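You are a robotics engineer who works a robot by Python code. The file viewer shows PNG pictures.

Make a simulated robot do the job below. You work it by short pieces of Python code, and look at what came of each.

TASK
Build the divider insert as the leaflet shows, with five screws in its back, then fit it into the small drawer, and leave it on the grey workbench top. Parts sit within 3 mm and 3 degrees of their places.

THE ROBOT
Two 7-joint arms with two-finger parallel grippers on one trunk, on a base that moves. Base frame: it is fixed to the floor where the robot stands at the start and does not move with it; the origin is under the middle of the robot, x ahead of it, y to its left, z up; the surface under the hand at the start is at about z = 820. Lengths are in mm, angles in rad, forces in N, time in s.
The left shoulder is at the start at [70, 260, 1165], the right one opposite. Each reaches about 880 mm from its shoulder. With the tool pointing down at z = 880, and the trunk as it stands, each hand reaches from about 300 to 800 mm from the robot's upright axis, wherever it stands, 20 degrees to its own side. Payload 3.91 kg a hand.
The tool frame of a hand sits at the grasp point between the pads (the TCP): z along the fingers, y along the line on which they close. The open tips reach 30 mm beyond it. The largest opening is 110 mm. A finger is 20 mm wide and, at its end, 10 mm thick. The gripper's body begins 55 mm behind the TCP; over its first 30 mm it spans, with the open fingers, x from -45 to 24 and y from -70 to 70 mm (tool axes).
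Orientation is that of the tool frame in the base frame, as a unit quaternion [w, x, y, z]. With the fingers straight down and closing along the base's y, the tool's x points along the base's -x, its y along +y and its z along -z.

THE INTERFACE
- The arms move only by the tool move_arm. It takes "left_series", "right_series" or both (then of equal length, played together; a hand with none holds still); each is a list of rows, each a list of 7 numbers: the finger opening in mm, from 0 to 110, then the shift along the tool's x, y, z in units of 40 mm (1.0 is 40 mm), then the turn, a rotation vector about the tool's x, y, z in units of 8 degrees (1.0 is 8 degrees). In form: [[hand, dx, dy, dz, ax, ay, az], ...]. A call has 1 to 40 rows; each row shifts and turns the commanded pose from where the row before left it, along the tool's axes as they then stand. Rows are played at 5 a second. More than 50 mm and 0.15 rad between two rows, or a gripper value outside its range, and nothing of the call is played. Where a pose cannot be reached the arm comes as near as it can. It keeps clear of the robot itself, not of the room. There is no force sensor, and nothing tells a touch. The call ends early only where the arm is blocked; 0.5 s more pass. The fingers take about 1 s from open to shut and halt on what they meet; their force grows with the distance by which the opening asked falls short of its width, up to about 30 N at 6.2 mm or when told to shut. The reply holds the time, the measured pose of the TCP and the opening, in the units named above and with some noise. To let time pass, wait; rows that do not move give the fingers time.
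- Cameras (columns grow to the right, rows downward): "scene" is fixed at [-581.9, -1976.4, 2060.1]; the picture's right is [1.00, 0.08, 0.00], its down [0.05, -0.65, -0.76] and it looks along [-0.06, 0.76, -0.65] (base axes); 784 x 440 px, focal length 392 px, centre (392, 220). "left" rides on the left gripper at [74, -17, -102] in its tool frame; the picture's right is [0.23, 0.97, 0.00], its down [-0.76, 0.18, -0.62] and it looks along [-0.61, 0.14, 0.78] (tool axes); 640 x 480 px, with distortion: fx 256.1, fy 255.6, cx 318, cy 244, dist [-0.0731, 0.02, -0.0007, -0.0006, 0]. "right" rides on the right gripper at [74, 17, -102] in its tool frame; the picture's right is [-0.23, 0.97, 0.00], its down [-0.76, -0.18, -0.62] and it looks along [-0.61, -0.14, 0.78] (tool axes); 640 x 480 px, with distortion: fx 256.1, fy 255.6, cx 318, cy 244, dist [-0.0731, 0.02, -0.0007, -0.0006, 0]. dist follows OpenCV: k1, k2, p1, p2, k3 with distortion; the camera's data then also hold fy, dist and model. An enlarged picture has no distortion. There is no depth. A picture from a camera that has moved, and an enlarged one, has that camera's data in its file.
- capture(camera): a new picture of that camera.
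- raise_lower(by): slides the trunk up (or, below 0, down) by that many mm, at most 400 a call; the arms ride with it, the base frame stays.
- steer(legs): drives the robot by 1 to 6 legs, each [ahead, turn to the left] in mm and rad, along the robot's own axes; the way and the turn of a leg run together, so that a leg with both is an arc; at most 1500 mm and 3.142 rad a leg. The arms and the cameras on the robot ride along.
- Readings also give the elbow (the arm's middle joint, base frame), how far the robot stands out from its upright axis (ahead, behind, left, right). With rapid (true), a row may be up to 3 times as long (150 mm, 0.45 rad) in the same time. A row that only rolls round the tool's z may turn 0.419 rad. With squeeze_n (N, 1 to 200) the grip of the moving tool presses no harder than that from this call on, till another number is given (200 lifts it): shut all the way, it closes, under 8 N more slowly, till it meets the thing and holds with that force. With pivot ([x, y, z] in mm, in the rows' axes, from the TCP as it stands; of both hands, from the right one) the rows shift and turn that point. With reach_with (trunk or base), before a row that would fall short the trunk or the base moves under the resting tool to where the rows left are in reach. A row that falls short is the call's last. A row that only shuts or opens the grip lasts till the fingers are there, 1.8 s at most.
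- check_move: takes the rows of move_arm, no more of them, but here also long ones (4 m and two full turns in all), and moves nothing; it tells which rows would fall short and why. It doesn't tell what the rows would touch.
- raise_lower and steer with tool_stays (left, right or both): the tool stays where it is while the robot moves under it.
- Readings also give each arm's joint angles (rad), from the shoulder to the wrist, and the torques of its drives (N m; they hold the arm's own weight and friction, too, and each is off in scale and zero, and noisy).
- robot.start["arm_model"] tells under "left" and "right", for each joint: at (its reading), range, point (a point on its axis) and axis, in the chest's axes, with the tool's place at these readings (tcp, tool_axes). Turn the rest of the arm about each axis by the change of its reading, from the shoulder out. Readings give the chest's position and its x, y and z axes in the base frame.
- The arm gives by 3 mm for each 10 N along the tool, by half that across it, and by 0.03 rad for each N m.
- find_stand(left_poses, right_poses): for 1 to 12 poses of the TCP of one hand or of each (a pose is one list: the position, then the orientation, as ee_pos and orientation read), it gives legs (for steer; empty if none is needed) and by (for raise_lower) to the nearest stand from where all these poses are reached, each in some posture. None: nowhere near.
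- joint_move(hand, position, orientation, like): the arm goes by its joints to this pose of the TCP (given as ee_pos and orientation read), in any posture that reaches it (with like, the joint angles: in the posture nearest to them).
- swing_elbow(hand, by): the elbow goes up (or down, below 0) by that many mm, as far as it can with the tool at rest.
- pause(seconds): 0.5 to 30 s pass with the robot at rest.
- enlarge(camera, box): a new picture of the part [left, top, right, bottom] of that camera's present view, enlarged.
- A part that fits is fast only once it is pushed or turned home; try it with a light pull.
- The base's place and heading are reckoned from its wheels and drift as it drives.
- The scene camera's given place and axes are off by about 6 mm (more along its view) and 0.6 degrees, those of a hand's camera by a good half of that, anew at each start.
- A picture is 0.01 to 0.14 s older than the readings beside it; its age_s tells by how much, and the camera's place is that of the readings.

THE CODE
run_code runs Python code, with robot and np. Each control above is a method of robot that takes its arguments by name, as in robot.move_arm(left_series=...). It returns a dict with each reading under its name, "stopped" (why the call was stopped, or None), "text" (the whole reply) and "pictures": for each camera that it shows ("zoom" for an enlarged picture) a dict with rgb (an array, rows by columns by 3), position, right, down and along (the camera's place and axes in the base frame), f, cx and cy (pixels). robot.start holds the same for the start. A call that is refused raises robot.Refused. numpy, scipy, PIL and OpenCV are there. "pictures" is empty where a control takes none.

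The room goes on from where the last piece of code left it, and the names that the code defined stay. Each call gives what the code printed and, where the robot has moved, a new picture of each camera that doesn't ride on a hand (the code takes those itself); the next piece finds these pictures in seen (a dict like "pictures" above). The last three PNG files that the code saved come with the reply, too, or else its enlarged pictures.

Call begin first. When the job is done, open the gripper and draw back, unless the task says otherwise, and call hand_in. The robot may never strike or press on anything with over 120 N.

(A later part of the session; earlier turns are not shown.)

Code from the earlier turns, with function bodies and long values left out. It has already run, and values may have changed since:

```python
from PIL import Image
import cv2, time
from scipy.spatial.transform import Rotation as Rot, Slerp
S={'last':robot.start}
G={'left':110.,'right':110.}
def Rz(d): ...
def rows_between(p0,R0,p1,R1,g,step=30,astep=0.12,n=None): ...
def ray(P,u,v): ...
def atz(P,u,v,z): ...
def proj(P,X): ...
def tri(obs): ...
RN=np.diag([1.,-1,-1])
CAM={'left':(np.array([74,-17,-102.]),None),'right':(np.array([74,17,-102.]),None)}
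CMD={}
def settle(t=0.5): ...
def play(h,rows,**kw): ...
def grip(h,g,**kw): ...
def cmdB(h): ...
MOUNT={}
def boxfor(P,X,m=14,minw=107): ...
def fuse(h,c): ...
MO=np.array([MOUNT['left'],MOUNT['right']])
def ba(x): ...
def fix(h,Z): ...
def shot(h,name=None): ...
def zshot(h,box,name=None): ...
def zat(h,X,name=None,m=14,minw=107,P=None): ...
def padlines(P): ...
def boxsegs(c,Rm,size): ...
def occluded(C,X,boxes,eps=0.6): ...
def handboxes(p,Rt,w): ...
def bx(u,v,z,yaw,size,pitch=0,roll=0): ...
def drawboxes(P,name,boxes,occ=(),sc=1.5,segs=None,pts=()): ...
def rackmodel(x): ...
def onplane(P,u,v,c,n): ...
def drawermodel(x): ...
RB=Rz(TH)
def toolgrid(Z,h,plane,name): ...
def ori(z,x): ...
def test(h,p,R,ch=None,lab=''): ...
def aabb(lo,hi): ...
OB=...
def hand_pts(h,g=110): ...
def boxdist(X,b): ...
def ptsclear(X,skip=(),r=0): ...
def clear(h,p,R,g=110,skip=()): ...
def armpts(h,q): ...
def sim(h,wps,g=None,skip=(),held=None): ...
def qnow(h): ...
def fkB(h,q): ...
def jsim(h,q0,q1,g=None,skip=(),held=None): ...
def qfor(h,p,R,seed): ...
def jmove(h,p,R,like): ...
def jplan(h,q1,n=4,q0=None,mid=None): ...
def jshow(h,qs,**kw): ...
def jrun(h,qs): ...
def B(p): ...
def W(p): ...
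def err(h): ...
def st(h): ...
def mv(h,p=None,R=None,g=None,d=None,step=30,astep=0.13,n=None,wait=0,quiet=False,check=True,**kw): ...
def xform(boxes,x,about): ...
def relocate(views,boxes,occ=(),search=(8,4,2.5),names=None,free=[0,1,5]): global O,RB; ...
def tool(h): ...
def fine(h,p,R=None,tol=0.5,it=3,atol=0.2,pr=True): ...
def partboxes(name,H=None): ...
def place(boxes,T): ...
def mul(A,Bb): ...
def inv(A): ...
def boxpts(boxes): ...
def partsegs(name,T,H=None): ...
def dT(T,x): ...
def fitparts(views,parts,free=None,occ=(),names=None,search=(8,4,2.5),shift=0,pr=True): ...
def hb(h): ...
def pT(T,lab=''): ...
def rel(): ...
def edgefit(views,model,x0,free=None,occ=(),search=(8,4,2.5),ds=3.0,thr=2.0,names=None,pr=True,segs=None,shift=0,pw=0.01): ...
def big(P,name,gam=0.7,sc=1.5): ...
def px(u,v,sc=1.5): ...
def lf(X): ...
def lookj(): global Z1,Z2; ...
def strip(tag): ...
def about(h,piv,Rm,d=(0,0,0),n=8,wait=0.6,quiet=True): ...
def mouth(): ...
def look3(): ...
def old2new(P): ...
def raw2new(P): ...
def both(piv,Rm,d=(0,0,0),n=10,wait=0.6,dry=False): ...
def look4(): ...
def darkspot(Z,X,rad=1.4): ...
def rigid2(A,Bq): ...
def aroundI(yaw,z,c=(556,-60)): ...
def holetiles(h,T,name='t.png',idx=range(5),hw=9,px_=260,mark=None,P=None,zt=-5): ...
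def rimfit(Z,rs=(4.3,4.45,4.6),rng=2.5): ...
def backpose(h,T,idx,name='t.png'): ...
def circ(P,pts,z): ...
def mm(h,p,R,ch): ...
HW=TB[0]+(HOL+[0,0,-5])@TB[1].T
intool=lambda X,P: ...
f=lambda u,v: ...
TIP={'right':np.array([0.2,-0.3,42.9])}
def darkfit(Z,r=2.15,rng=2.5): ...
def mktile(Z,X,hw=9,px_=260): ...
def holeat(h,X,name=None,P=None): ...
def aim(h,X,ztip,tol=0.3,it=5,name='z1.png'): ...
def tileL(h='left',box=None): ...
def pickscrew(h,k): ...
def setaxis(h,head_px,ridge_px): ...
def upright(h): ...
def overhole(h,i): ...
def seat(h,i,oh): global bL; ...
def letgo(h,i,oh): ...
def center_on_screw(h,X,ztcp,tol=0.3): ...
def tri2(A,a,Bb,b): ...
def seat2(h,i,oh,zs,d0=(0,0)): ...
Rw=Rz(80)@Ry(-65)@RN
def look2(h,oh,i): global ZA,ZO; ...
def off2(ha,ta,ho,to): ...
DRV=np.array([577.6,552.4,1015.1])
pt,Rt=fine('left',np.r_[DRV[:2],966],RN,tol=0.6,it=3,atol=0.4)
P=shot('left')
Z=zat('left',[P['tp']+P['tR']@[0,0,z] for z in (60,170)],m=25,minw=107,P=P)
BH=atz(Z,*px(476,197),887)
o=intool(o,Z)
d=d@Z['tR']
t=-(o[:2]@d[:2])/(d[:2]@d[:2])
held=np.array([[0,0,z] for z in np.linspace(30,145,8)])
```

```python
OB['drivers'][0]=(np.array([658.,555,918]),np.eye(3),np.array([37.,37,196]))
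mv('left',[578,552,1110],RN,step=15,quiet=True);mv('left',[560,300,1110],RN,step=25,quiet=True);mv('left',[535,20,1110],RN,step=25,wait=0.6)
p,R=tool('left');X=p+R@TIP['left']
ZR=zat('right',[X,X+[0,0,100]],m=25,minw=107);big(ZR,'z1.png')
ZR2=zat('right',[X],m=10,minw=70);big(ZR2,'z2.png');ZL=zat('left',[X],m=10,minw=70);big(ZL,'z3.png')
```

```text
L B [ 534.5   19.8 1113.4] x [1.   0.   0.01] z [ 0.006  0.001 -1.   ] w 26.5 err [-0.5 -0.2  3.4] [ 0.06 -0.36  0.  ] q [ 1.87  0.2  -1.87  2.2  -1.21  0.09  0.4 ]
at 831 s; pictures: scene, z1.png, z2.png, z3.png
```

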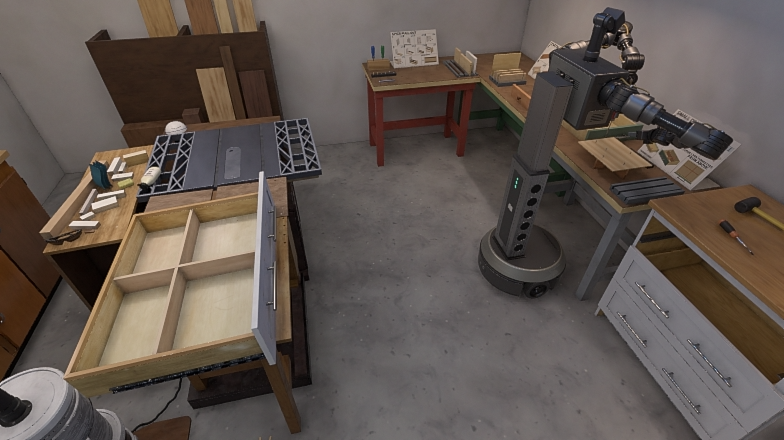

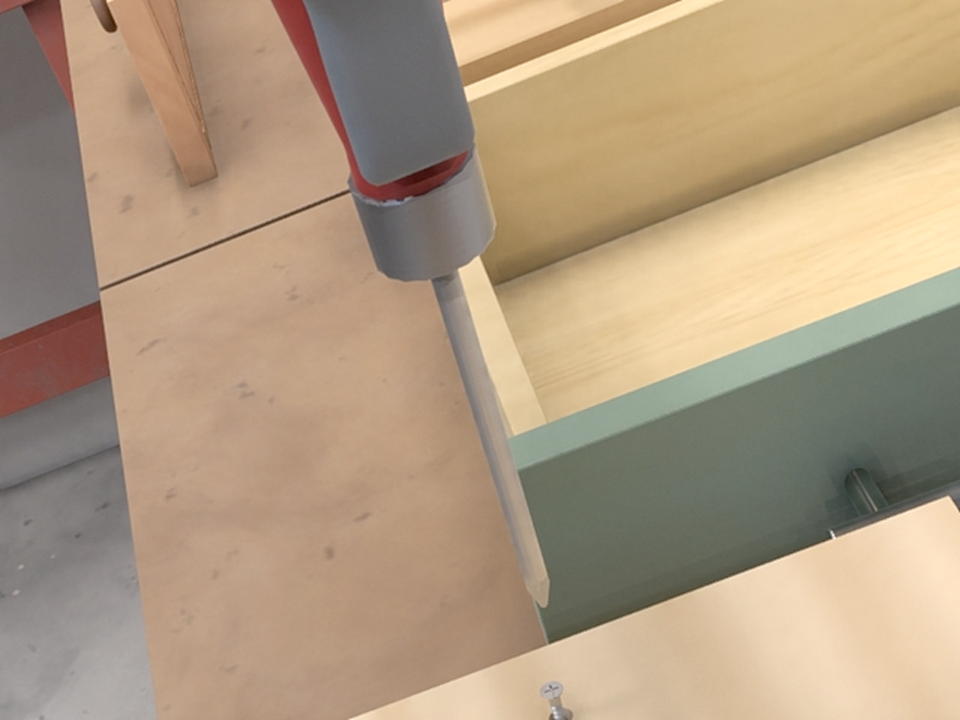

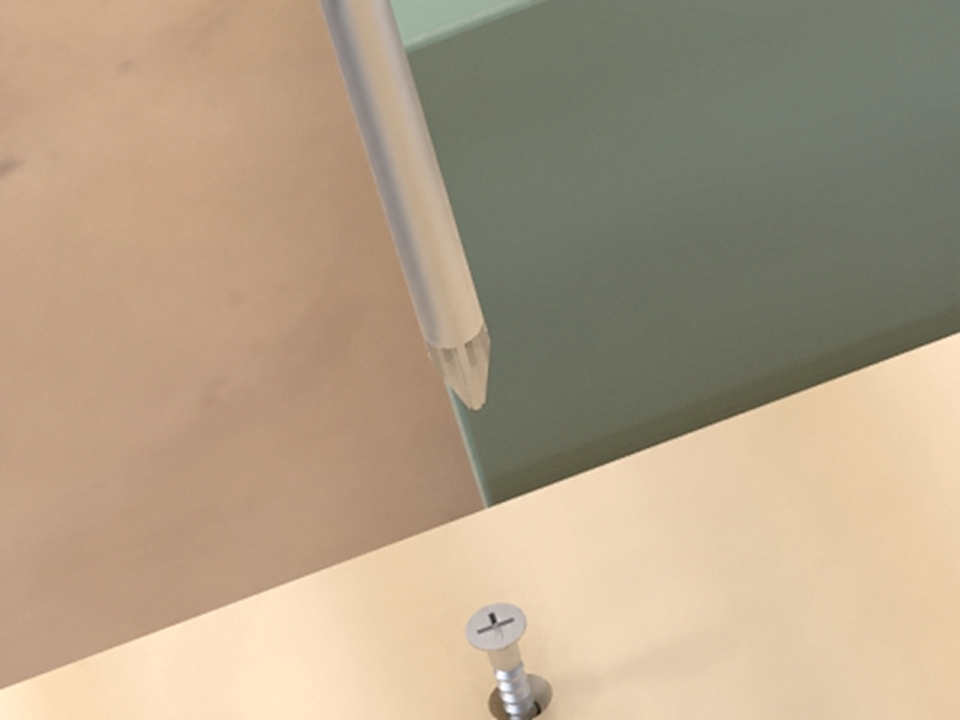

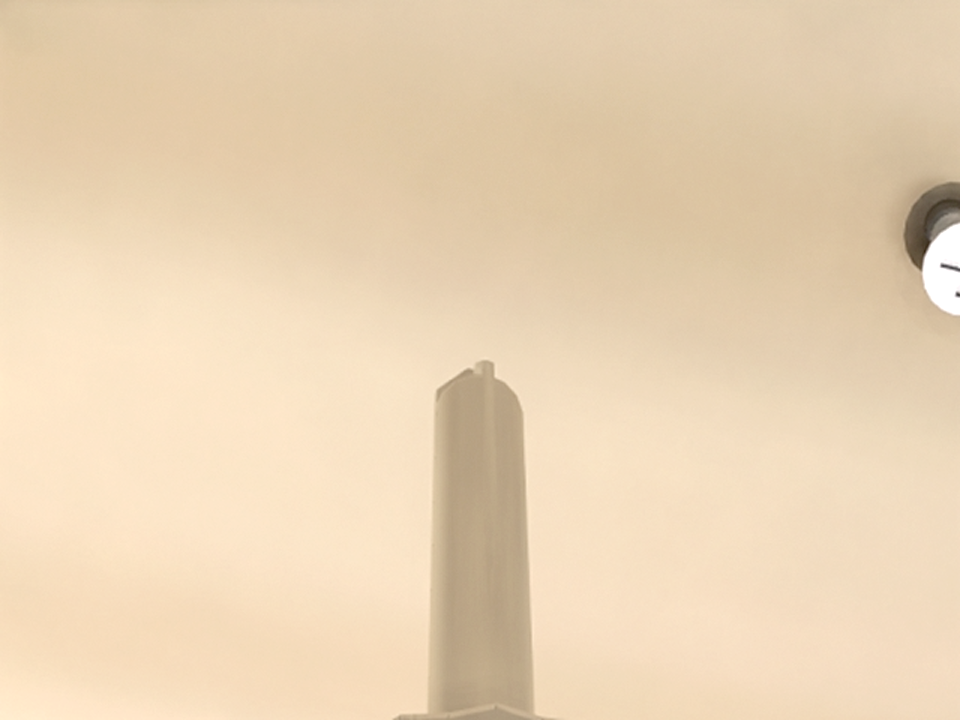

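```python
T1,e=tri([(ZR2,*px(476,408)),(ZL,*px(479,370))]);print(intool(T1,ZL),e)
T2,e=tri([(ZR2,*px(457,333)),(ZL,*px(479,417))]);print(intool(T2,ZL),e)
# shaft near collar: right view only, in plane y_tool=0
for uv in [(447,290),(478,400),(508,495),(536,582)]:
    o,d=ray(ZR,*px(*uv));o=intool(o,ZL);d=d@ZL['tR'];print((o+d*(-o[1]/d[1])).round(2))
print(MOUNT.keys(),CAM['left'])
print(robot.start['arm_model']['left'] if 0 else [j['range'] for j in robot.start['arm_model']['left']['joints']] if 'joints' in robot.start['arm_model']['left'] else robot.start['arm_model']['left'].keys())
```

```text
[ -2.101   0.161 140.215] [0.19, 0.19]
[ -1.978   0.269 131.346] [0.13, 0.13]
[-1.78  0.   60.95]
[-2.52  0.   84.17]
[ -2.52   0.   107.65]
[ -2.4    0.   132.42]
dict_keys(['left', 'right']) (array([  74.,  -17., -102.]), None)
dict_keys(['at', 'range', 'point', 'axis', 'slides', 'tcp', 'tool_axes'])
at 831 s; pictures: none, as the robot has not moved
```

```python
print(robot.start['arm_model']['left']['range'])
TIP['left']=np.array([-2.1,0.2,140.2])
sim('left',[([535,20,1110],Rz(a)@RN) for a in (70,135,60,-30,-120,-180)],held=held)
```

```text
[[-1.15192, 2.96706], [-0.40143, 2.56563], [-2.56563, 2.56563], [0.03491, 2.51327], [-1.46608, 1.46608], [-2.00713, 2.00713], [-3.00197, 3.00197]]
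[ 535.   20. 1110.] hand (179.4, 'screws') arm (344.5, 'screws') load (74.3, 'screws') other 154 q [ 1.84  0.21 -1.85  2.19 -1.24  0.09  1.61] e 0
[ 535.   20. 1110.] hand (179.4, 'screws') arm (344.5, 'screws') load (74.3, 'screws') other 155 q [ 1.82  0.21 -1.82  2.19 -1.27  0.08  2.74] e 0
[ 535.   20. 1110.] hand (179.4, 'screws') arm (344.5, 'screws') load (74.3, 'screws') other 156 q [ 1.84  0.21 -1.85  2.19 -1.23  0.09  1.44] e 0
[ 535.   20. 1110.] hand (179.4, 'screws') arm (344.5, 'screws') load (74.3, 'screws') other 154 q [ 1.87  0.2  -1.89  2.19 -1.19  0.09 -0.13] e 0
[ 535.   20. 1110.] hand (179.4, 'screws') arm (344.5, 'screws') load (74.3, 'screws') other 148 q [ 1.9   0.19 -1.93  2.19 -1.15  0.09 -1.7 ] e 0
[ 535.   20. 1110.] hand (179.4, 'screws') arm (344.5, 'screws') load (74.3, 'screws') other 148 q [ 1.92  0.18 -1.96  2.2  -1.12  0.1  -2.74] e 0
at 831 s; pictures: none, as the robot has not moved
```

```python
def crop(Z,X,hw=60,sc=2.5,pts=(),gam=0.8):
    u,v=proj(Z,X)[0];M=np.array([[sc,0,hw*sc-u*sc],[0,sc,hw*sc-v*sc]])
    a=(255*(Z['rgb']/np.percentile(Z['rgb'],99.5)).clip(0,1)**gam).astype(np.uint8)
    t=cv2.warpAffine(a,M,(int(2*hw*sc),int(2*hw*sc)),flags=cv2.INTER_CUBIC)
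    for p_ in pts:
        q_=M@np.r_[proj(Z,p_)[0],1];cv2.circle(t,(int(q_[0]*16),int(q_[1]*16)),32,(0,255,0),1,cv2.LINE_AA,4)
    return t,M
CAL=[];tiles=[]
for a in (90,0,-90,-175):
    mv('left',[535,20,1110],Rz(a)@RN,astep=0.145,wait=0.6,quiet=True);p,R=tool('left');X=p+R@TIP['left']
    Z=zat('right',[X],m=10,minw=70);t,M=crop(Z,X,pts=[X]);tiles.append(t);CAL.append((Z,M,p,R));print(a,X.round(2),err('left')[0].round(1))
Image.fromarray(np.hstack(tiles)).save('t.png')
```

```text
90 [536.93  19.4  971.33] [1.7 0.5 2. ]
0 [534.27  22.18 972.29] [0.7 2.2 2.8]
-90 [535.43  22.73 972.53] [0.5 0.6 3. ]
-175 [538.71  20.31 971.43] [1.4 0.1 2.1]
at 844 s; pictures: scene, t.png
```

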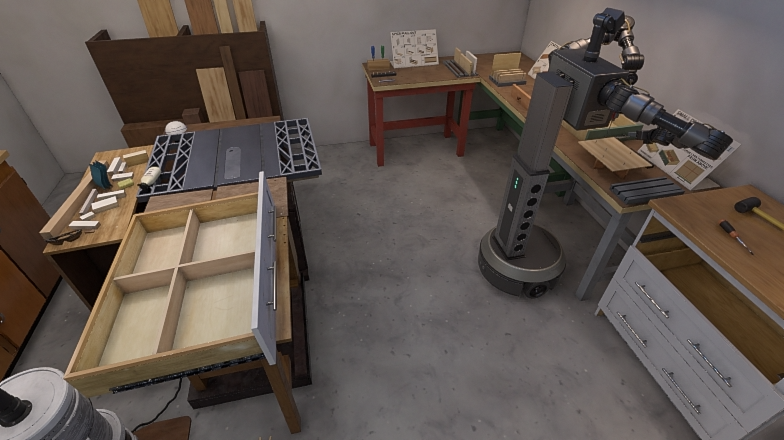

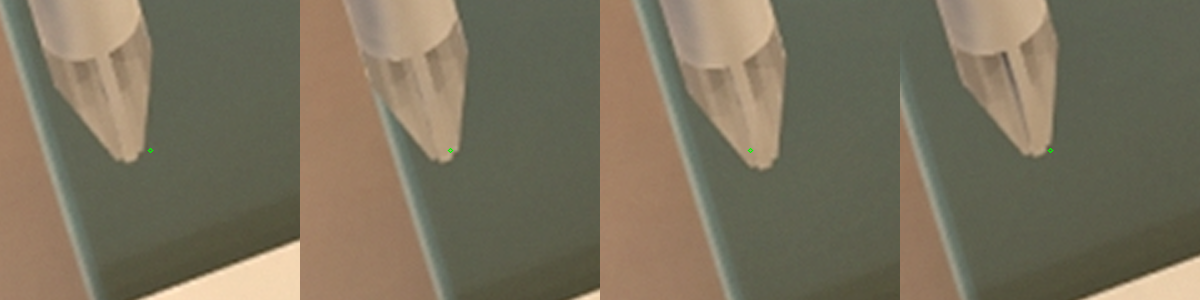

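```python
from scipy.optimize import least_squares
obs=[(128,157),(143,157),(163,163),(138,152)]
def res(x):
    r=[]
    for (Z,M,p,R),o in zip(CAL,obs):
        X=p+R@np.r_[x[:2],140.2]+[x[2],0,x[3]];r+=list((M@np.r_[proj(Z,X)[0],1]-o)/17)
    return np.array(r)
s=least_squares(res,[-2,0,0,0]);print(s.x,s.fun.round(2))
```

```text
[-1.798 -0.331 -0.532 -0.299] [ 0.3   0.01  0.15 -0.42 -0.62 -0.33  0.17  0.75]
at 844 s; pictures: none, as the robot has not moved
```

```python
TIP['left']=np.array([-1.95,0.0,140.3]);AXD=np.array([-0.008,0,1.]);AXD/=np.linalg.norm(AXD)
Rfix=Rot.from_rotvec(np.cross(AXD,[0,0,1])).as_matrix()   # tool-frame turn that makes the bit plumb
def dpose(X,yaw):
    R=Rz(yaw)@RN@Rfix;return np.array(X,float)-R@TIP['left'],R
print(dpose([0,0,0],0)[1]@AXD)
YAW=-175
def roll_to(X,yaw,astep=8.3,wait=0.6,X0=None):
    global YAW
    pc,Rc=CMD['left'];rows=[];n=int(max(1,np.ceil(abs(yaw-YAW)/astep)))
    p0,R0=cmdB('left');X0=p0+R0@TIP['left'];X=np.array(X,float);n=max(n,int(np.ceil(np.linalg.norm(X-X0)/20)))
    for t in np.arange(1,n+1)/n:
        p,R=dpose(X0+(X-X0)*t,YAW+(yaw-YAW)*t);rows+=rows_between(pc,Rc,W(p),RB@R,G['left'],n=1);pc,Rc=W(p),RB@R
    r=play('left',rows);YAW=yaw
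    if r['stopped']: st('left');raise RuntimeError(r['stopped'])
    if wait: settle(wait)
mv('left',*dpose([535,20,970],-175),quiet=True)
roll_to([531,-24,950],90)
sim('right',[([512,-185,965],Rw)]);mv('right',[512,-185,965],Rw,step=20)
roll_to([531,-24,912],90)
HD=np.c_[HW[:,:2],np.full(5,901.9)]
def lookd(i,name='t.png',hw=70,sc=4):
    global ZA,ZO,MA,MO
    ZA=zat('left',[HD[i]],m=10,minw=60);ZO=zat('right',[HD[i]],m=10,minw=60);X=ZA['tp']+ZA['tR']@TIP['left']
    a,MA=crop(ZA,HD[i],hw,sc,pts=[X]);b,MO=crop(ZO,HD[i],hw*1.,sc)
    Image.fromarray(np.hstack([a,b])).save(name);print('tip',X.round(2),'err',err('left')[0].round(1))
lookd(1,hw=100,sc=3)
```

```text
[-0.  0. -1.]
[ 512. -185.  965.] hand (46.5, 'screws') arm (88.3, 'chest') load  other 122 q [ 1.    0.91 -1.96  2.06  0.07  0.02 -2.35] e 0
every row is in reach
R B [ 511.  -184.7  963. ] x [0.08 0.41 0.91] z [ 0.16   0.893 -0.42 ] w 59.6 err [-1.   0.3 -2. ] [ 0.18  0.19 -0.26] q [ 0.99  0.91 -1.96  2.05  0.07  0.02 -2.35]
tip [533.16 -22.28 914.42] err [1.5 1.6 2.1]
at 855 s; pictures: scene, t.png
```

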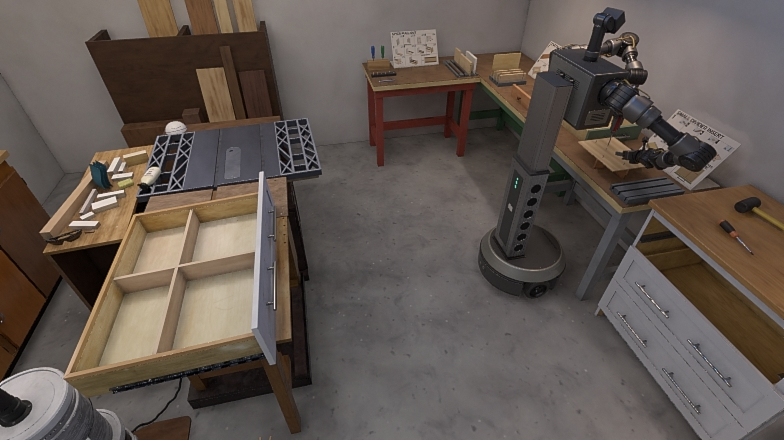

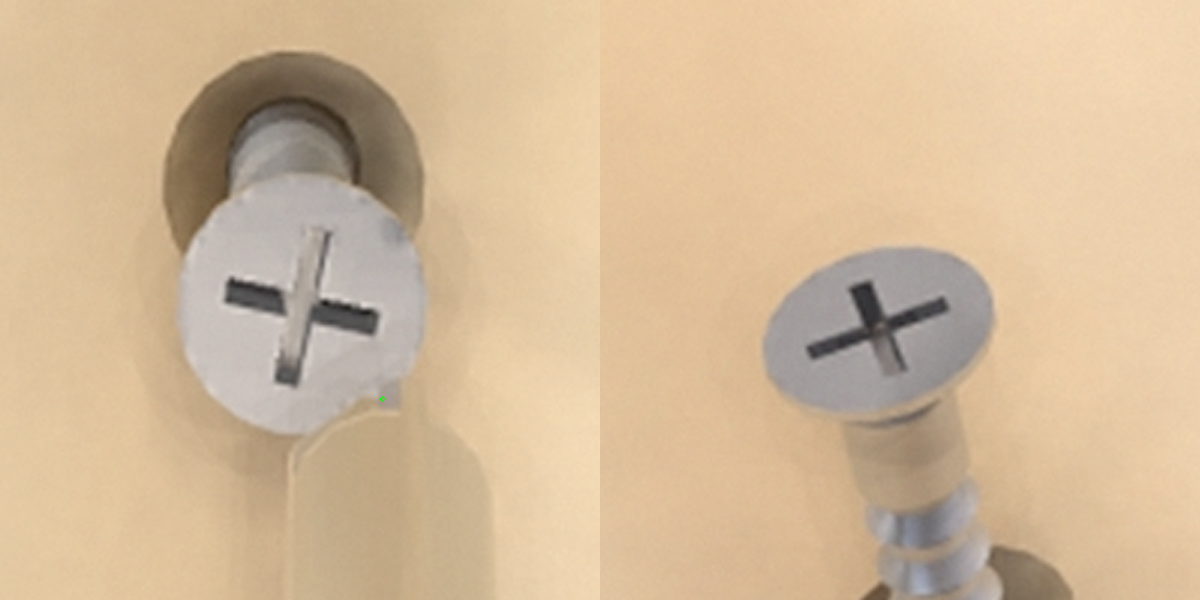

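```python
def rayc(Z,M,uv):
    return ray(Z,*np.linalg.solve(M[:,:2],np.array(uv,float)-M[:,2]))
def trid(a,b,w=600):
    o1,d1=rayc(ZA,MA,a);o2,d2=rayc(ZO,MO,(b[0]-w,b[1]));s=np.linalg.lstsq(np.c_[d1,-d2],o2-o1,rcond=None)[0];return o1+d1*s[0],o2+d2*s[1]
A_,B_=trid((302,305),(878,328));print(A_,B_);HD[1]=A_
def tipnow(): p,R=tool('left');return p+R@TIP['left']
def tipcmd(): p,R=cmdB('left');return p+R@TIP['left']
e=HD[1]+[0,0,5]-tipnow();mv('left',d=e,step=3,wait=0.7,quiet=True)
e=HD[1]+[0,0,2.5]-tipnow();print(e);mv('left',d=e,step=1,wait=0.7,quiet=True)
lookd(1,hw=100,sc=3)
```

```text
[531.121 -23.957 901.473] [530.043 -23.937 901.397]
[ 0.543  1.791 -2.528]
tip [530.57 -22.75 903.32] err [ 0.4 -0.4  2. ]
at 859 s; pictures: scene, t.png
```

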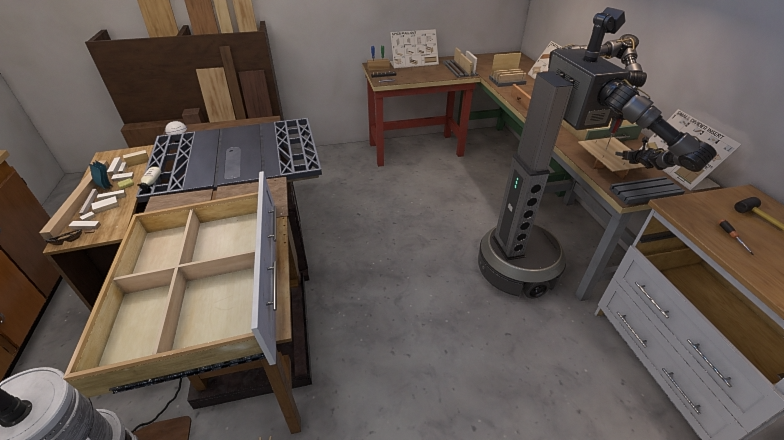

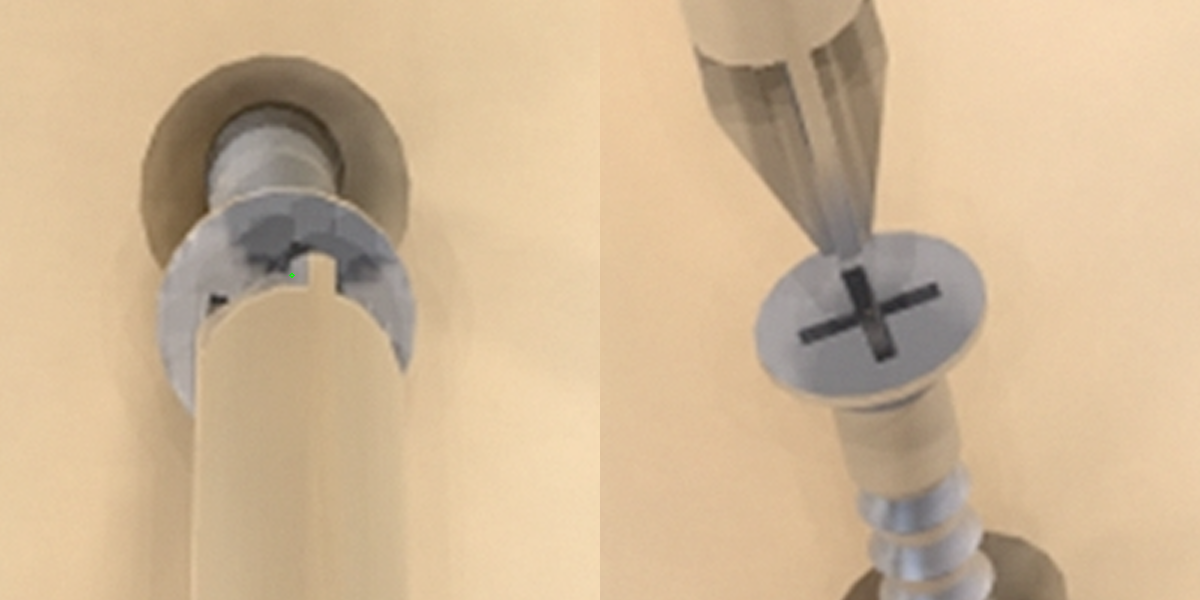

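```python
def offd(ha,ta,ho,to):
    H=trid(ha,ho);T=trid(ta,to);o=(T[0]+T[1]-H[0]-H[1])/2;print('head',H[0].round(2),'tip-head',(T[0]-H[0]).round(2),(T[1]-H[1]).round(2),'tip in tool',intool(T[0],ZA).round(2));return o
o=offd((286,322),(303,281),(869,314),(848,257))
mv('left',d=np.r_[-o[:2],-0.5],step=1,wait=0.7,quiet=True);lookd(1,hw=100,sc=3)
```

```text
head [530.82 -24.54 901.91] tip-head [0.14 1.6  1.07] [-0.04  1.6   1.05] tip in tool [ -2.15   0.4  140.64]
tip [530.57 -24.08 902.73] err [-0.6  1.4  3. ]
at 860 s; pictures: scene, t.png
```

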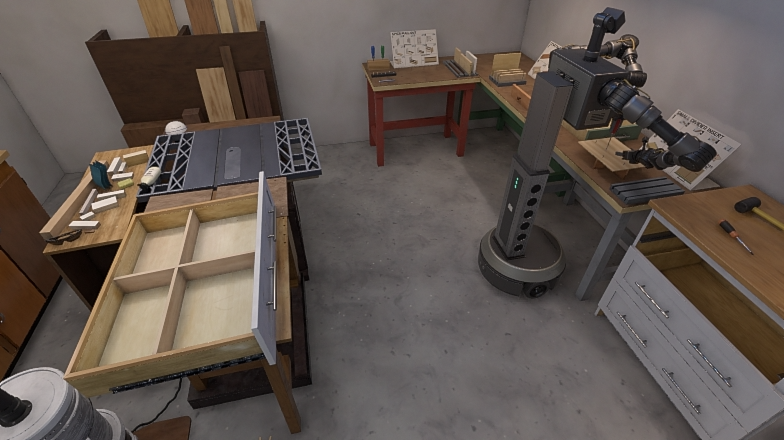

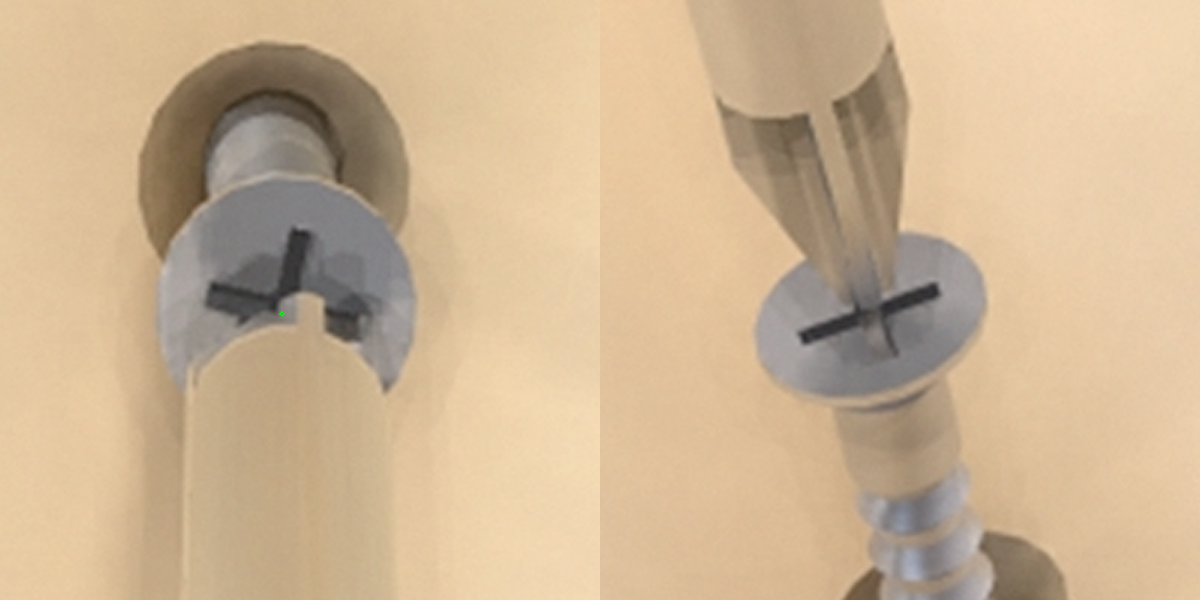

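```python
TIP['left']=np.array([-2.05,0.25,140.6])
def side(i,hw=80,sc=2.0,dz=-3):
    Z=zat('right',[HD[i]+[0,0,dz]],m=10,minw=60);return crop(Z,HD[i]+[0,0,dz],hw,sc)[0]
def rep(tag=''):
    p,R=tool('left');t=p+R@TIP['left'];c=tipcmd();print(tag,'tip',t.round(1),'tip-cmd',(t-c).round(1),'yaw',round(np.degrees(np.arctan2(R[1,0],R[0,0])),1),'q7',round(S['last']['left_joint angles'][6],2),'tq7',S['last']['left_joint torques'][6] if 'left_joint torques' in S['last'] else '');return t
print([k for k in S['last'] if 'left' in k])
ims=[side(1)];rep()
for dz in (-1.5,-1.5,-2):
    mv('left',d=[0,0,dz],step=0.6,wait=0.6,quiet=True);rep();ims.append(side(1))
Image.fromarray(np.hstack(ims)).save('t.png')
```

```text
['left_ee_pos', 'left_orientation', 'left_width', 'left_joint angles', 'left_joint torques', 'left_elbow', 'trunk travel left (down, up)']
 tip [530.8 -24.2 902.4] tip-cmd [1.1 1.4 1.7] yaw 89.8 q7 1.97 tq7 0.01
 tip [531.1 -24.1 902. ] tip-cmd [1.4 1.5 2.7] yaw 89.8 q7 1.97 tq7 0.06
 tip [531.5 -25.  900.3] tip-cmd [1.8 0.6 2.5] yaw 89.9 q7 1.97 tq7 0.11
 tip [531.6 -24.  899.2] tip-cmd [1.9 1.6 3.4] yaw 89.9 q7 1.97 tq7 0.02
at 865 s; pictures: scene, t.png
```

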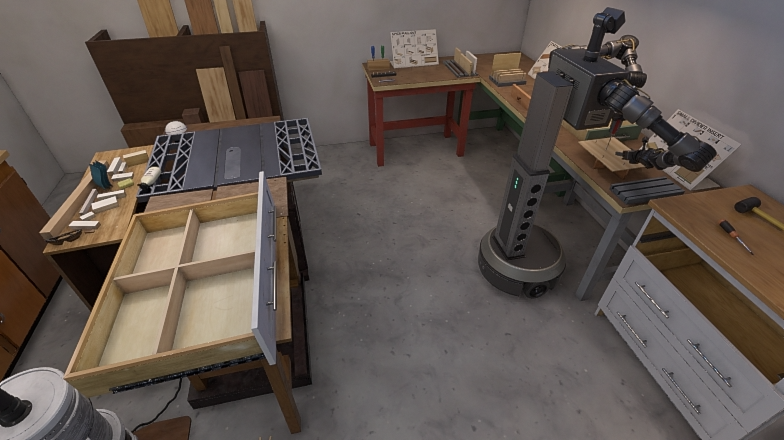

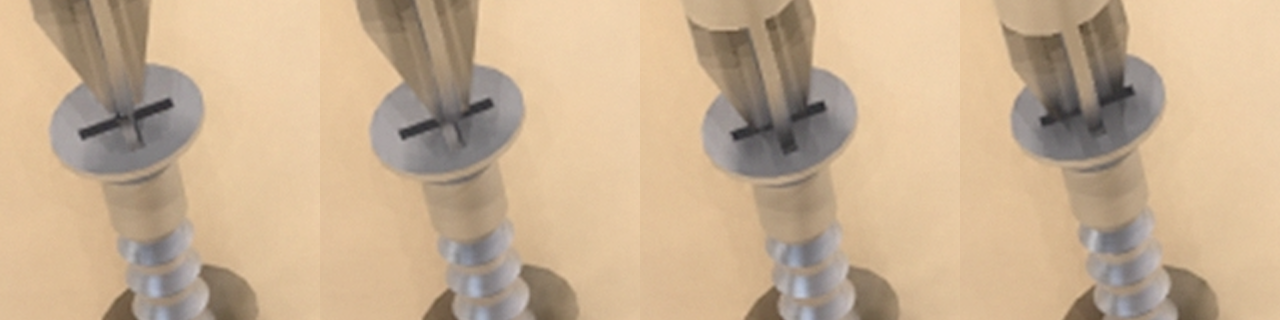

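```python
mv('left',d=[-0.3,-0.2,-3],step=0.8,wait=0.6,quiet=True);rep();ims=[side(1)]
for dy in (-45,-45,-90):
    roll_to(tipcmd()+[0,0,dy/360*2],YAW+dy);rep();ims.append(side(1))
Image.fromarray(np.hstack(ims)).save('t.png')
```

```text
tip [530.7 -24.4 898.6] tip-cmd [1.3 1.4 5.9] yaw 89.8 q7 1.97 tq7 0.03
 tip [530.4 -25.  898.6] tip-cmd [1.  0.8 6.1] yaw 45.2 q7 1.21 tq7 -0.03
 tip [530.4 -24.4 897.8] tip-cmd [1.  1.4 5.6] yaw 0.3 q7 0.43 tq7 -0.01
 tip [529.9 -23.7 897.4] tip-cmd [0.5 2.  5.7] yaw -89.7 q7 -1.13 tq7 0.05
at 874 s; pictures: scene, t.png
```

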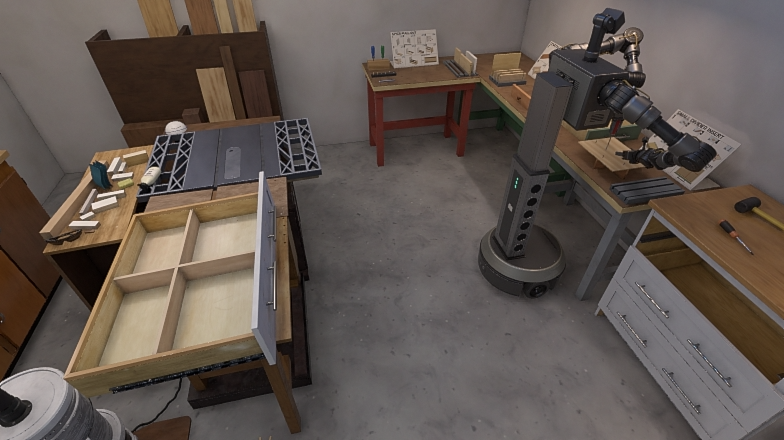

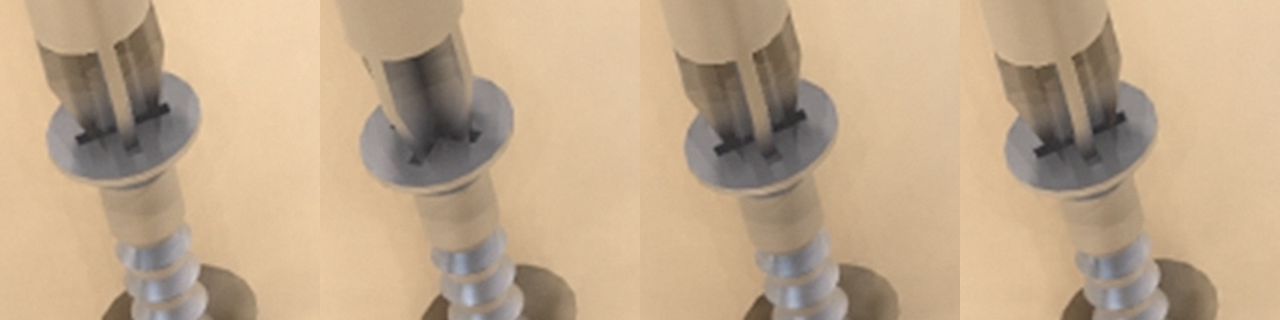

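```python
ims=[]
roll_to(tipcmd()+[0,0,-0.5],-180);rep();ims.append(side(1))
for dy in (45,22):
    roll_to(tipcmd(),YAW+dy);rep();ims.append(side(1))
Image.fromarray(np.hstack(ims)).save('t.png')
```

```text
tip [530.9 -24.2 897.8] tip-cmd [1.5 1.5 6.6] yaw -179.9 q7 -2.68 tq7 -0.07
 tip [529.2 -23.7 896.9] tip-cmd [-0.2  2.1  5.6] yaw -135.1 q7 -1.92 tq7 -0.03
 tip [530.7 -24.6 898. ] tip-cmd [1.3 1.2 6.8] yaw -113.1 q7 -1.54 tq7 0.0
at 881 s; pictures: scene, t.png
```

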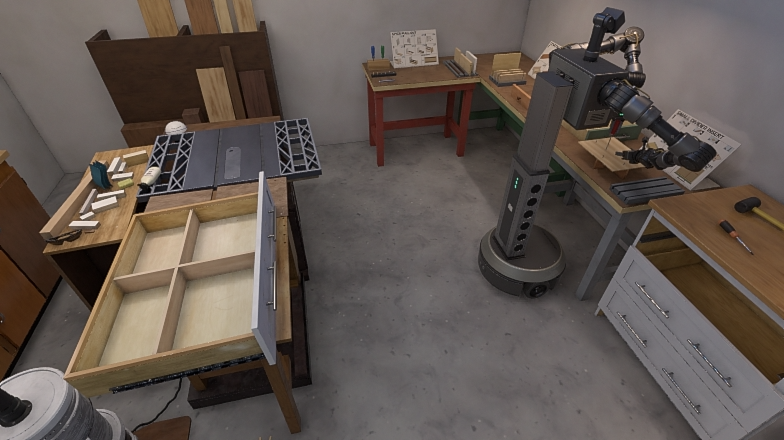

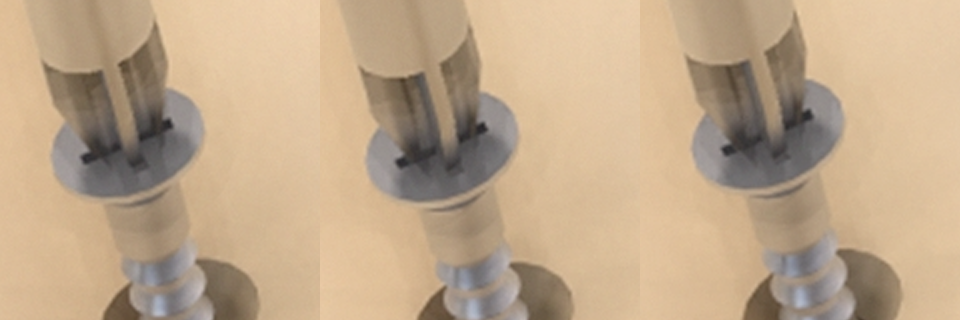

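```python
def setside(i):
    global SB,SM
    P=shot('right');X=HD[i]*[1,1,0]+[0,0,895];SB=boxfor(P,[X],10,60);Z=zshot('right',SB);SM=crop(Z,X,110,1.45)[1]
def side(i=None):
    Z=zshot('right',SB);a=(255*(Z['rgb']/np.percentile(Z['rgb'],99.5)).clip(0,1)**0.8).astype(np.uint8)
    return cv2.warpAffine(a,SM,(319,319),flags=cv2.INTER_CUBIC)
def tq7(n=4):
    v=[]
    for k in range(n): tool('left');v.append(S['last']['left_joint torques'][6])
    return np.mean(v)
def tipavg(n=3): return np.mean([tipnow() for k in range(n)],0)
YHI,YLO=130,-180;PITCH=2.0
def stroke(i,lag=6.3,deg=None):
    roll_to(tipcmd(),YHI,wait=0.5);t=tipavg();l=t[2]-tipcmd()[2];deg=deg or YHI-YLO
    roll_to(tipcmd()+[0,0,-deg/360*PITCH+np.clip(l-lag,-1.5,1.5)*0.7],YHI-deg,wait=0.5);t=tipavg()
    print('tip',t.round(1),'tip-cmd',(t-tipcmd()).round(1),'rollerr',err('left')[1][2].round(2),'tq',round(tq7(),2));return t
setside(1);ims=[side()]
for k in range(3): stroke(1);ims.append(side())
Image.fromarray(np.hstack(ims)).save('t.png')
```

```text
tip [531.1 -24.3 896.2] tip-cmd [1.7 1.5 6.8] rollerr 0.0 tq 0.03
tip [531.2 -25.  896.4] tip-cmd [1.8 0.8 7.8] rollerr 0.24 tq -0.04
tip [531.8 -25.  895.9] tip-cmd [2.4 0.8 8.4] rollerr -0.22 tq -0.04
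at 931 s; pictures: scene, t.png
```

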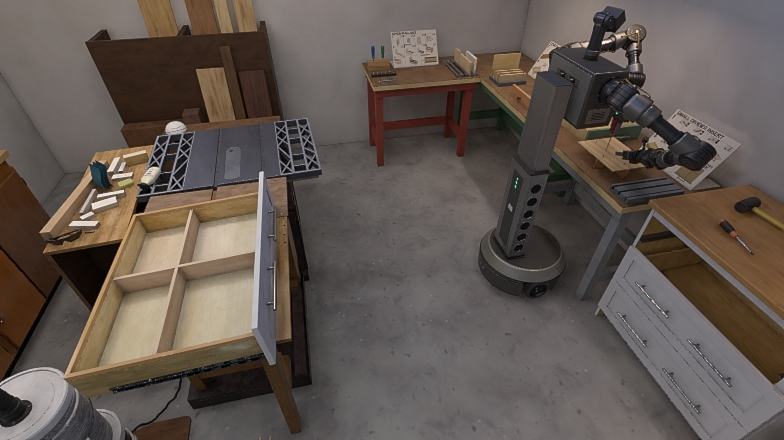

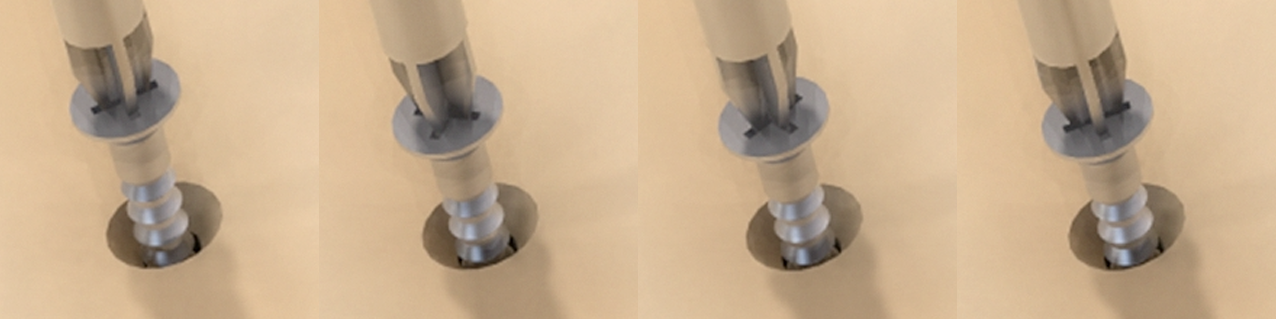

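```python
ims=[]
for y in (-150,-90,20,130,100,70,-30,-180):
    roll_to(tipcmd(),y,wait=0.5);rep(str(y));ims.append(side())
Image.fromarray(np.vstack([np.hstack(ims[:4]),np.hstack(ims[4:])])).save('t.png')
```

```text
-150 tip [532.3 -24.7 895.8] tip-cmd [2.9 1.  8.3] yaw -150.2 q7 -2.19 tq7 -0.1
-90 tip [530.4 -24.8 896.2] tip-cmd [1.  1.  8.7] yaw -90.2 q7 -1.16 tq7 0.03
20 tip [530.9 -25.4 896. ] tip-cmd [1.5 0.4 8.5] yaw 19.8 q7 0.74 tq7 -0.11
130 tip [530.  -25.2 895.7] tip-cmd [0.6 0.6 8.2] yaw 129.9 q7 2.63 tq7 0.0
100 tip [531.2 -25.3 898. ] tip-cmd [ 1.8  0.5 10.5] yaw 100.0 q7 2.13 tq7 0.02
70 tip [529.9 -26.1 897.5] tip-cmd [ 0.5 -0.3 10. ] yaw 69.9 q7 1.61 tq7 0.03
-30 tip [530.3 -24.7 898. ] tip-cmd [ 0.9  1.1 10.5] yaw -30.3 q7 -0.13 tq7 0.05
-180 tip [531.1 -25.1 897.1] tip-cmd [1.7 0.6 9.7] yaw -180.0 q7 -2.7 tq7 0.05
at 953 s; pictures: scene, t.png
```

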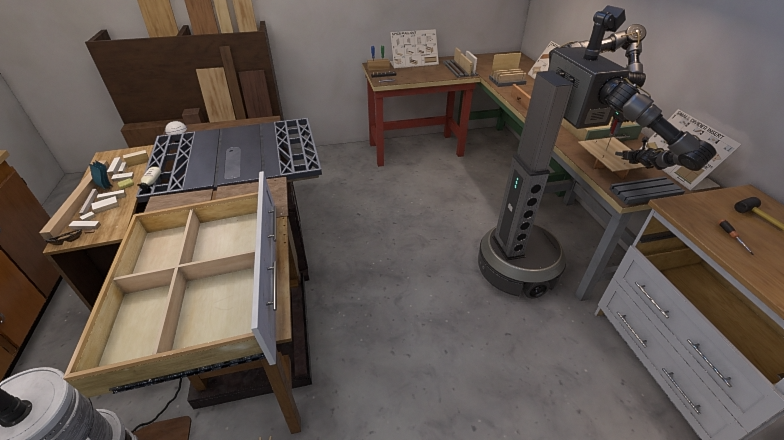

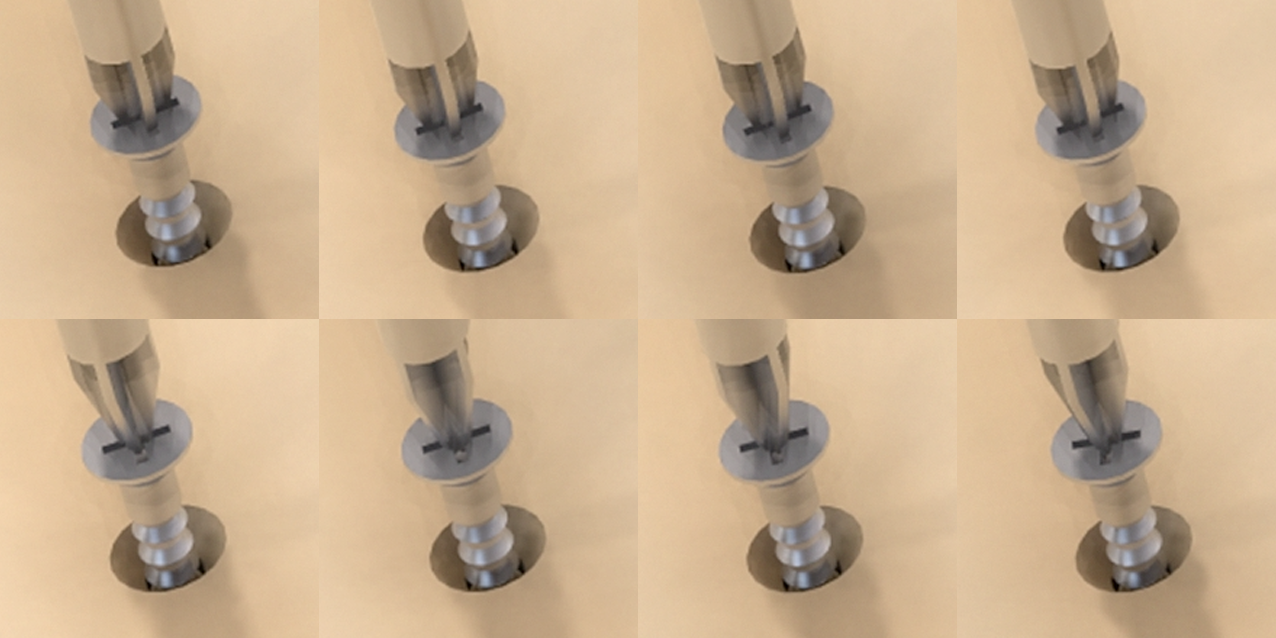

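```python
roll_to(tipcmd(),130,wait=0.5);rep('back');ims=[side()]
mv('left',d=[0,0,-4.5],step=0.8,wait=0.6,quiet=True);rep('press');ims.append(side())
for y in (110,90,70,50,20,-10):
    roll_to(tipcmd()+[0,0,(y-YAW)/360*2],y,astep=5,wait=0.5);rep(str(y));print('   tq',round(tq7(6),3));ims.append(side())
Image.fromarray(np.vstack([np.hstack(ims[:4]),np.hstack(ims[4:])])).save('t.png')
```

```text
back tip [532.2 -25.3 896. ] tip-cmd [2.8 0.4 8.5] yaw 130.3 q7 2.65 tq7 0.06
press tip [531.  -25.4 895.8] tip-cmd [ 1.6  0.4 12.8] yaw 130.2 q7 2.65 tq7 0.02
110 tip [530.2 -26.6 895.9] tip-cmd [ 0.8 -0.9 13. ] yaw 110.5 q7 2.31 tq7 -0.12
   tq -0.12
90 tip [530.1 -26.3 895. ] tip-cmd [ 0.7 -0.5 12.2] yaw 90.6 q7 1.96 tq7 -0.2
   tq -0.2
70 tip [531.6 -26.2 895.4] tip-cmd [ 2.2 -0.5 12.7] yaw 70.6 q7 1.62 tq7 -0.03
   tq -0.03
50 tip [530.8 -25.5 895.5] tip-cmd [ 1.4  0.2 12.9] yaw 50.6 q7 1.28 tq7 -0.11
   tq -0.11
20 tip [529.8 -26.5 895.3] tip-cmd [ 0.4 -0.7 13. ] yaw 20.4 q7 0.75 tq7 -0.18
   tq -0.18
-10 tip [530.  -25.5 894.7] tip-cmd [ 0.6  0.2 12.5] yaw -9.4 q7 0.23 tq7 -0.13
   tq -0.13
at 975 s; pictures: scene, t.png
```

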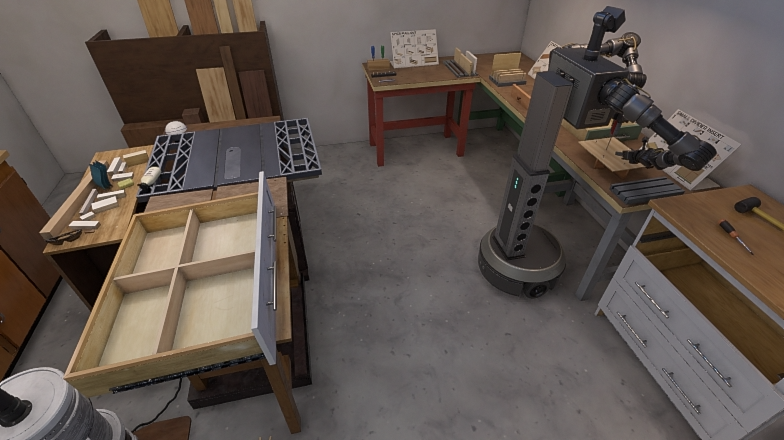

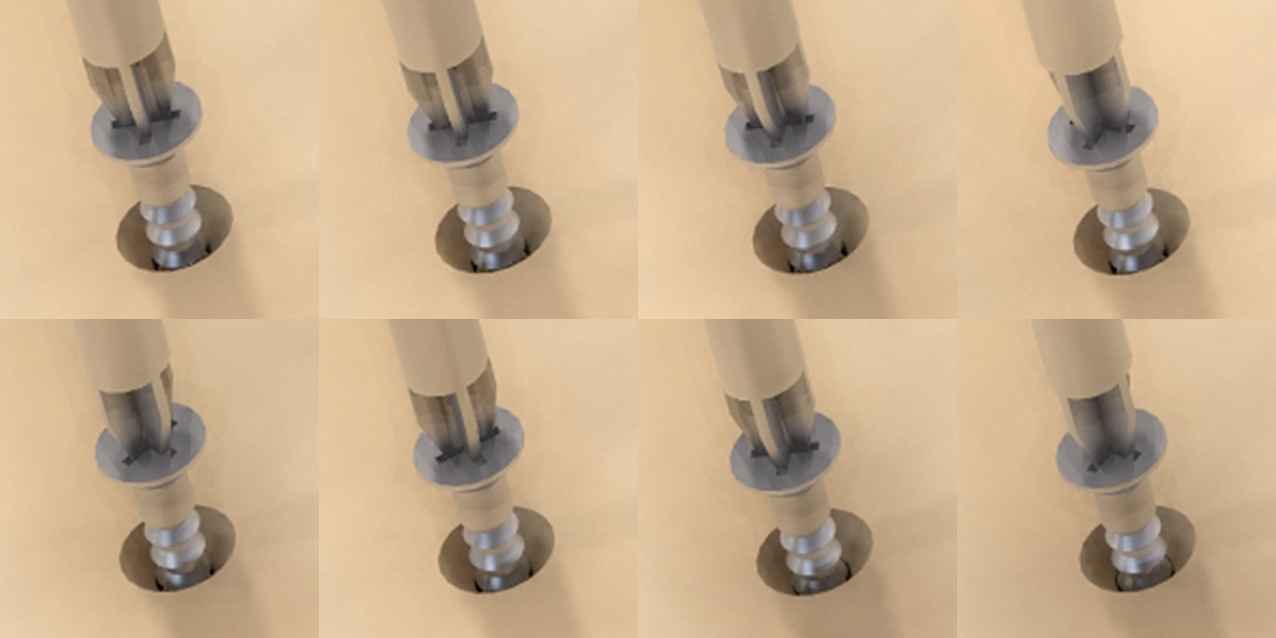

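```python
def tipavg(n=2):
    v=[];q=[]
    for k in range(n):
        if k: settle(0.5)
        v.append(tipnow());q.append(S['last']['left_joint torques'][6])
    return np.mean(v,0),np.mean(q)
def fwd(y,lag):
    l=LAST[0][2]-tipcmd()[2]
    if abs(l-lag)>0.8: mv('left',d=[0,0,np.clip(l-lag,-3,3)],step=0.8,quiet=True)
    roll_to(tipcmd()+[0,0,(y-YAW)/360*PITCH],y,wait=0.5);t,q=tipavg();LAST[0]=t
    print('yaw',y,'tip',t.round(1),'tip-cmd',(t-tipcmd()).round(1),'rollerr',err('left')[1][2].round(2),'tq',round(q,2));return t
def back(): roll_to(tipcmd(),YHI,wait=0)
LAST=[tipavg()[0]];ims=[side()]
fwd(-180,14.5);ims.append(side())
back();fwd(-25,15);ims.append(side());fwd(-180,15);ims.append(side())
Image.fromarray(np.hstack(ims)).save('t.png')
```

```text
yaw -180 tip [532.3 -25.2 893.8] tip-cmd [ 2.9  0.5 14.6] rollerr 0.47 tq -0.12
yaw -25 tip [531.4 -25.6 893.1] tip-cmd [ 2.   0.2 14.8] rollerr 0.77 tq -0.15
yaw -180 tip [533.1 -25.2 892.1] tip-cmd [ 3.7  0.6 14.6] rollerr 0.47 tq -0.16
at 1000 s; pictures: scene, t.png
```

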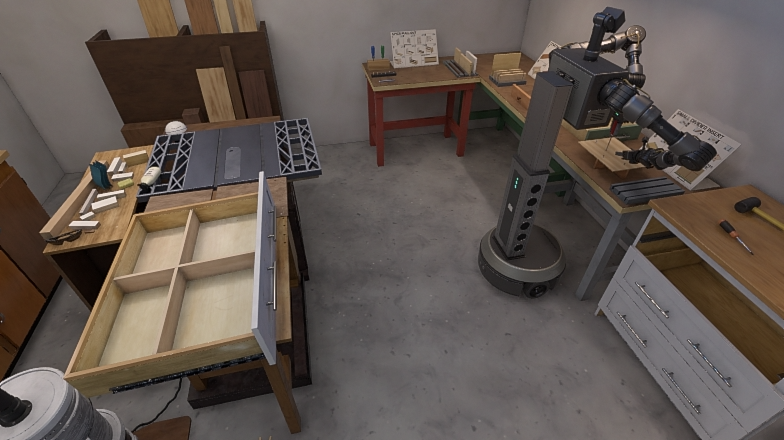

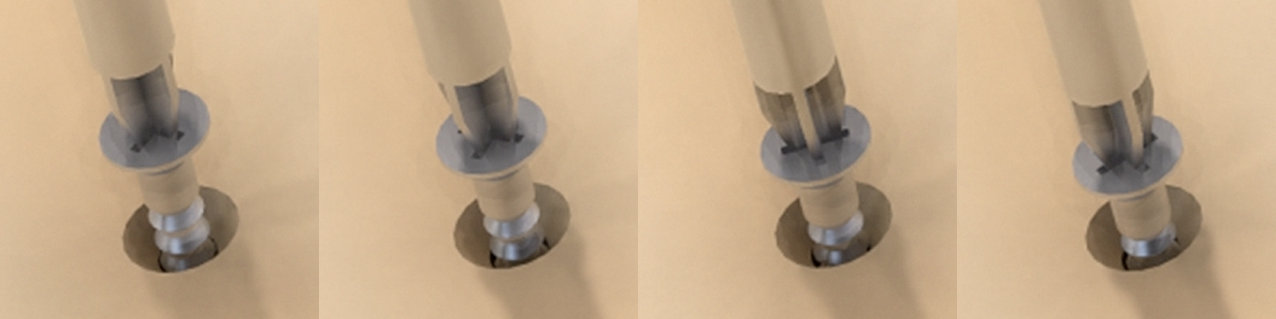

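```python
ims=[]
for k in range(2):
    back();fwd(-25,16);ims.append(side());fwd(-180,16);ims.append(side())
Image.fromarray(np.hstack(ims)).save('t.png')
```

```text
yaw -25 tip [531.5 -25.8 890.7] tip-cmd [ 2.1 -0.  15.5] rollerr 0.77 tq -0.2
yaw -180 tip [533.  -25.2 890.4] tip-cmd [ 3.6  0.6 16. ] rollerr 0.94 tq -0.24
yaw -25 tip [531.6 -25.9 889.5] tip-cmd [ 2.2 -0.1 16. ] rollerr 0.66 tq -0.1
yaw -180 tip [532.2 -26.2 889.8] tip-cmd [ 2.8 -0.4 17.1] rollerr 0.59 tq -0.14
at 1038 s; pictures: scene, t.png
```

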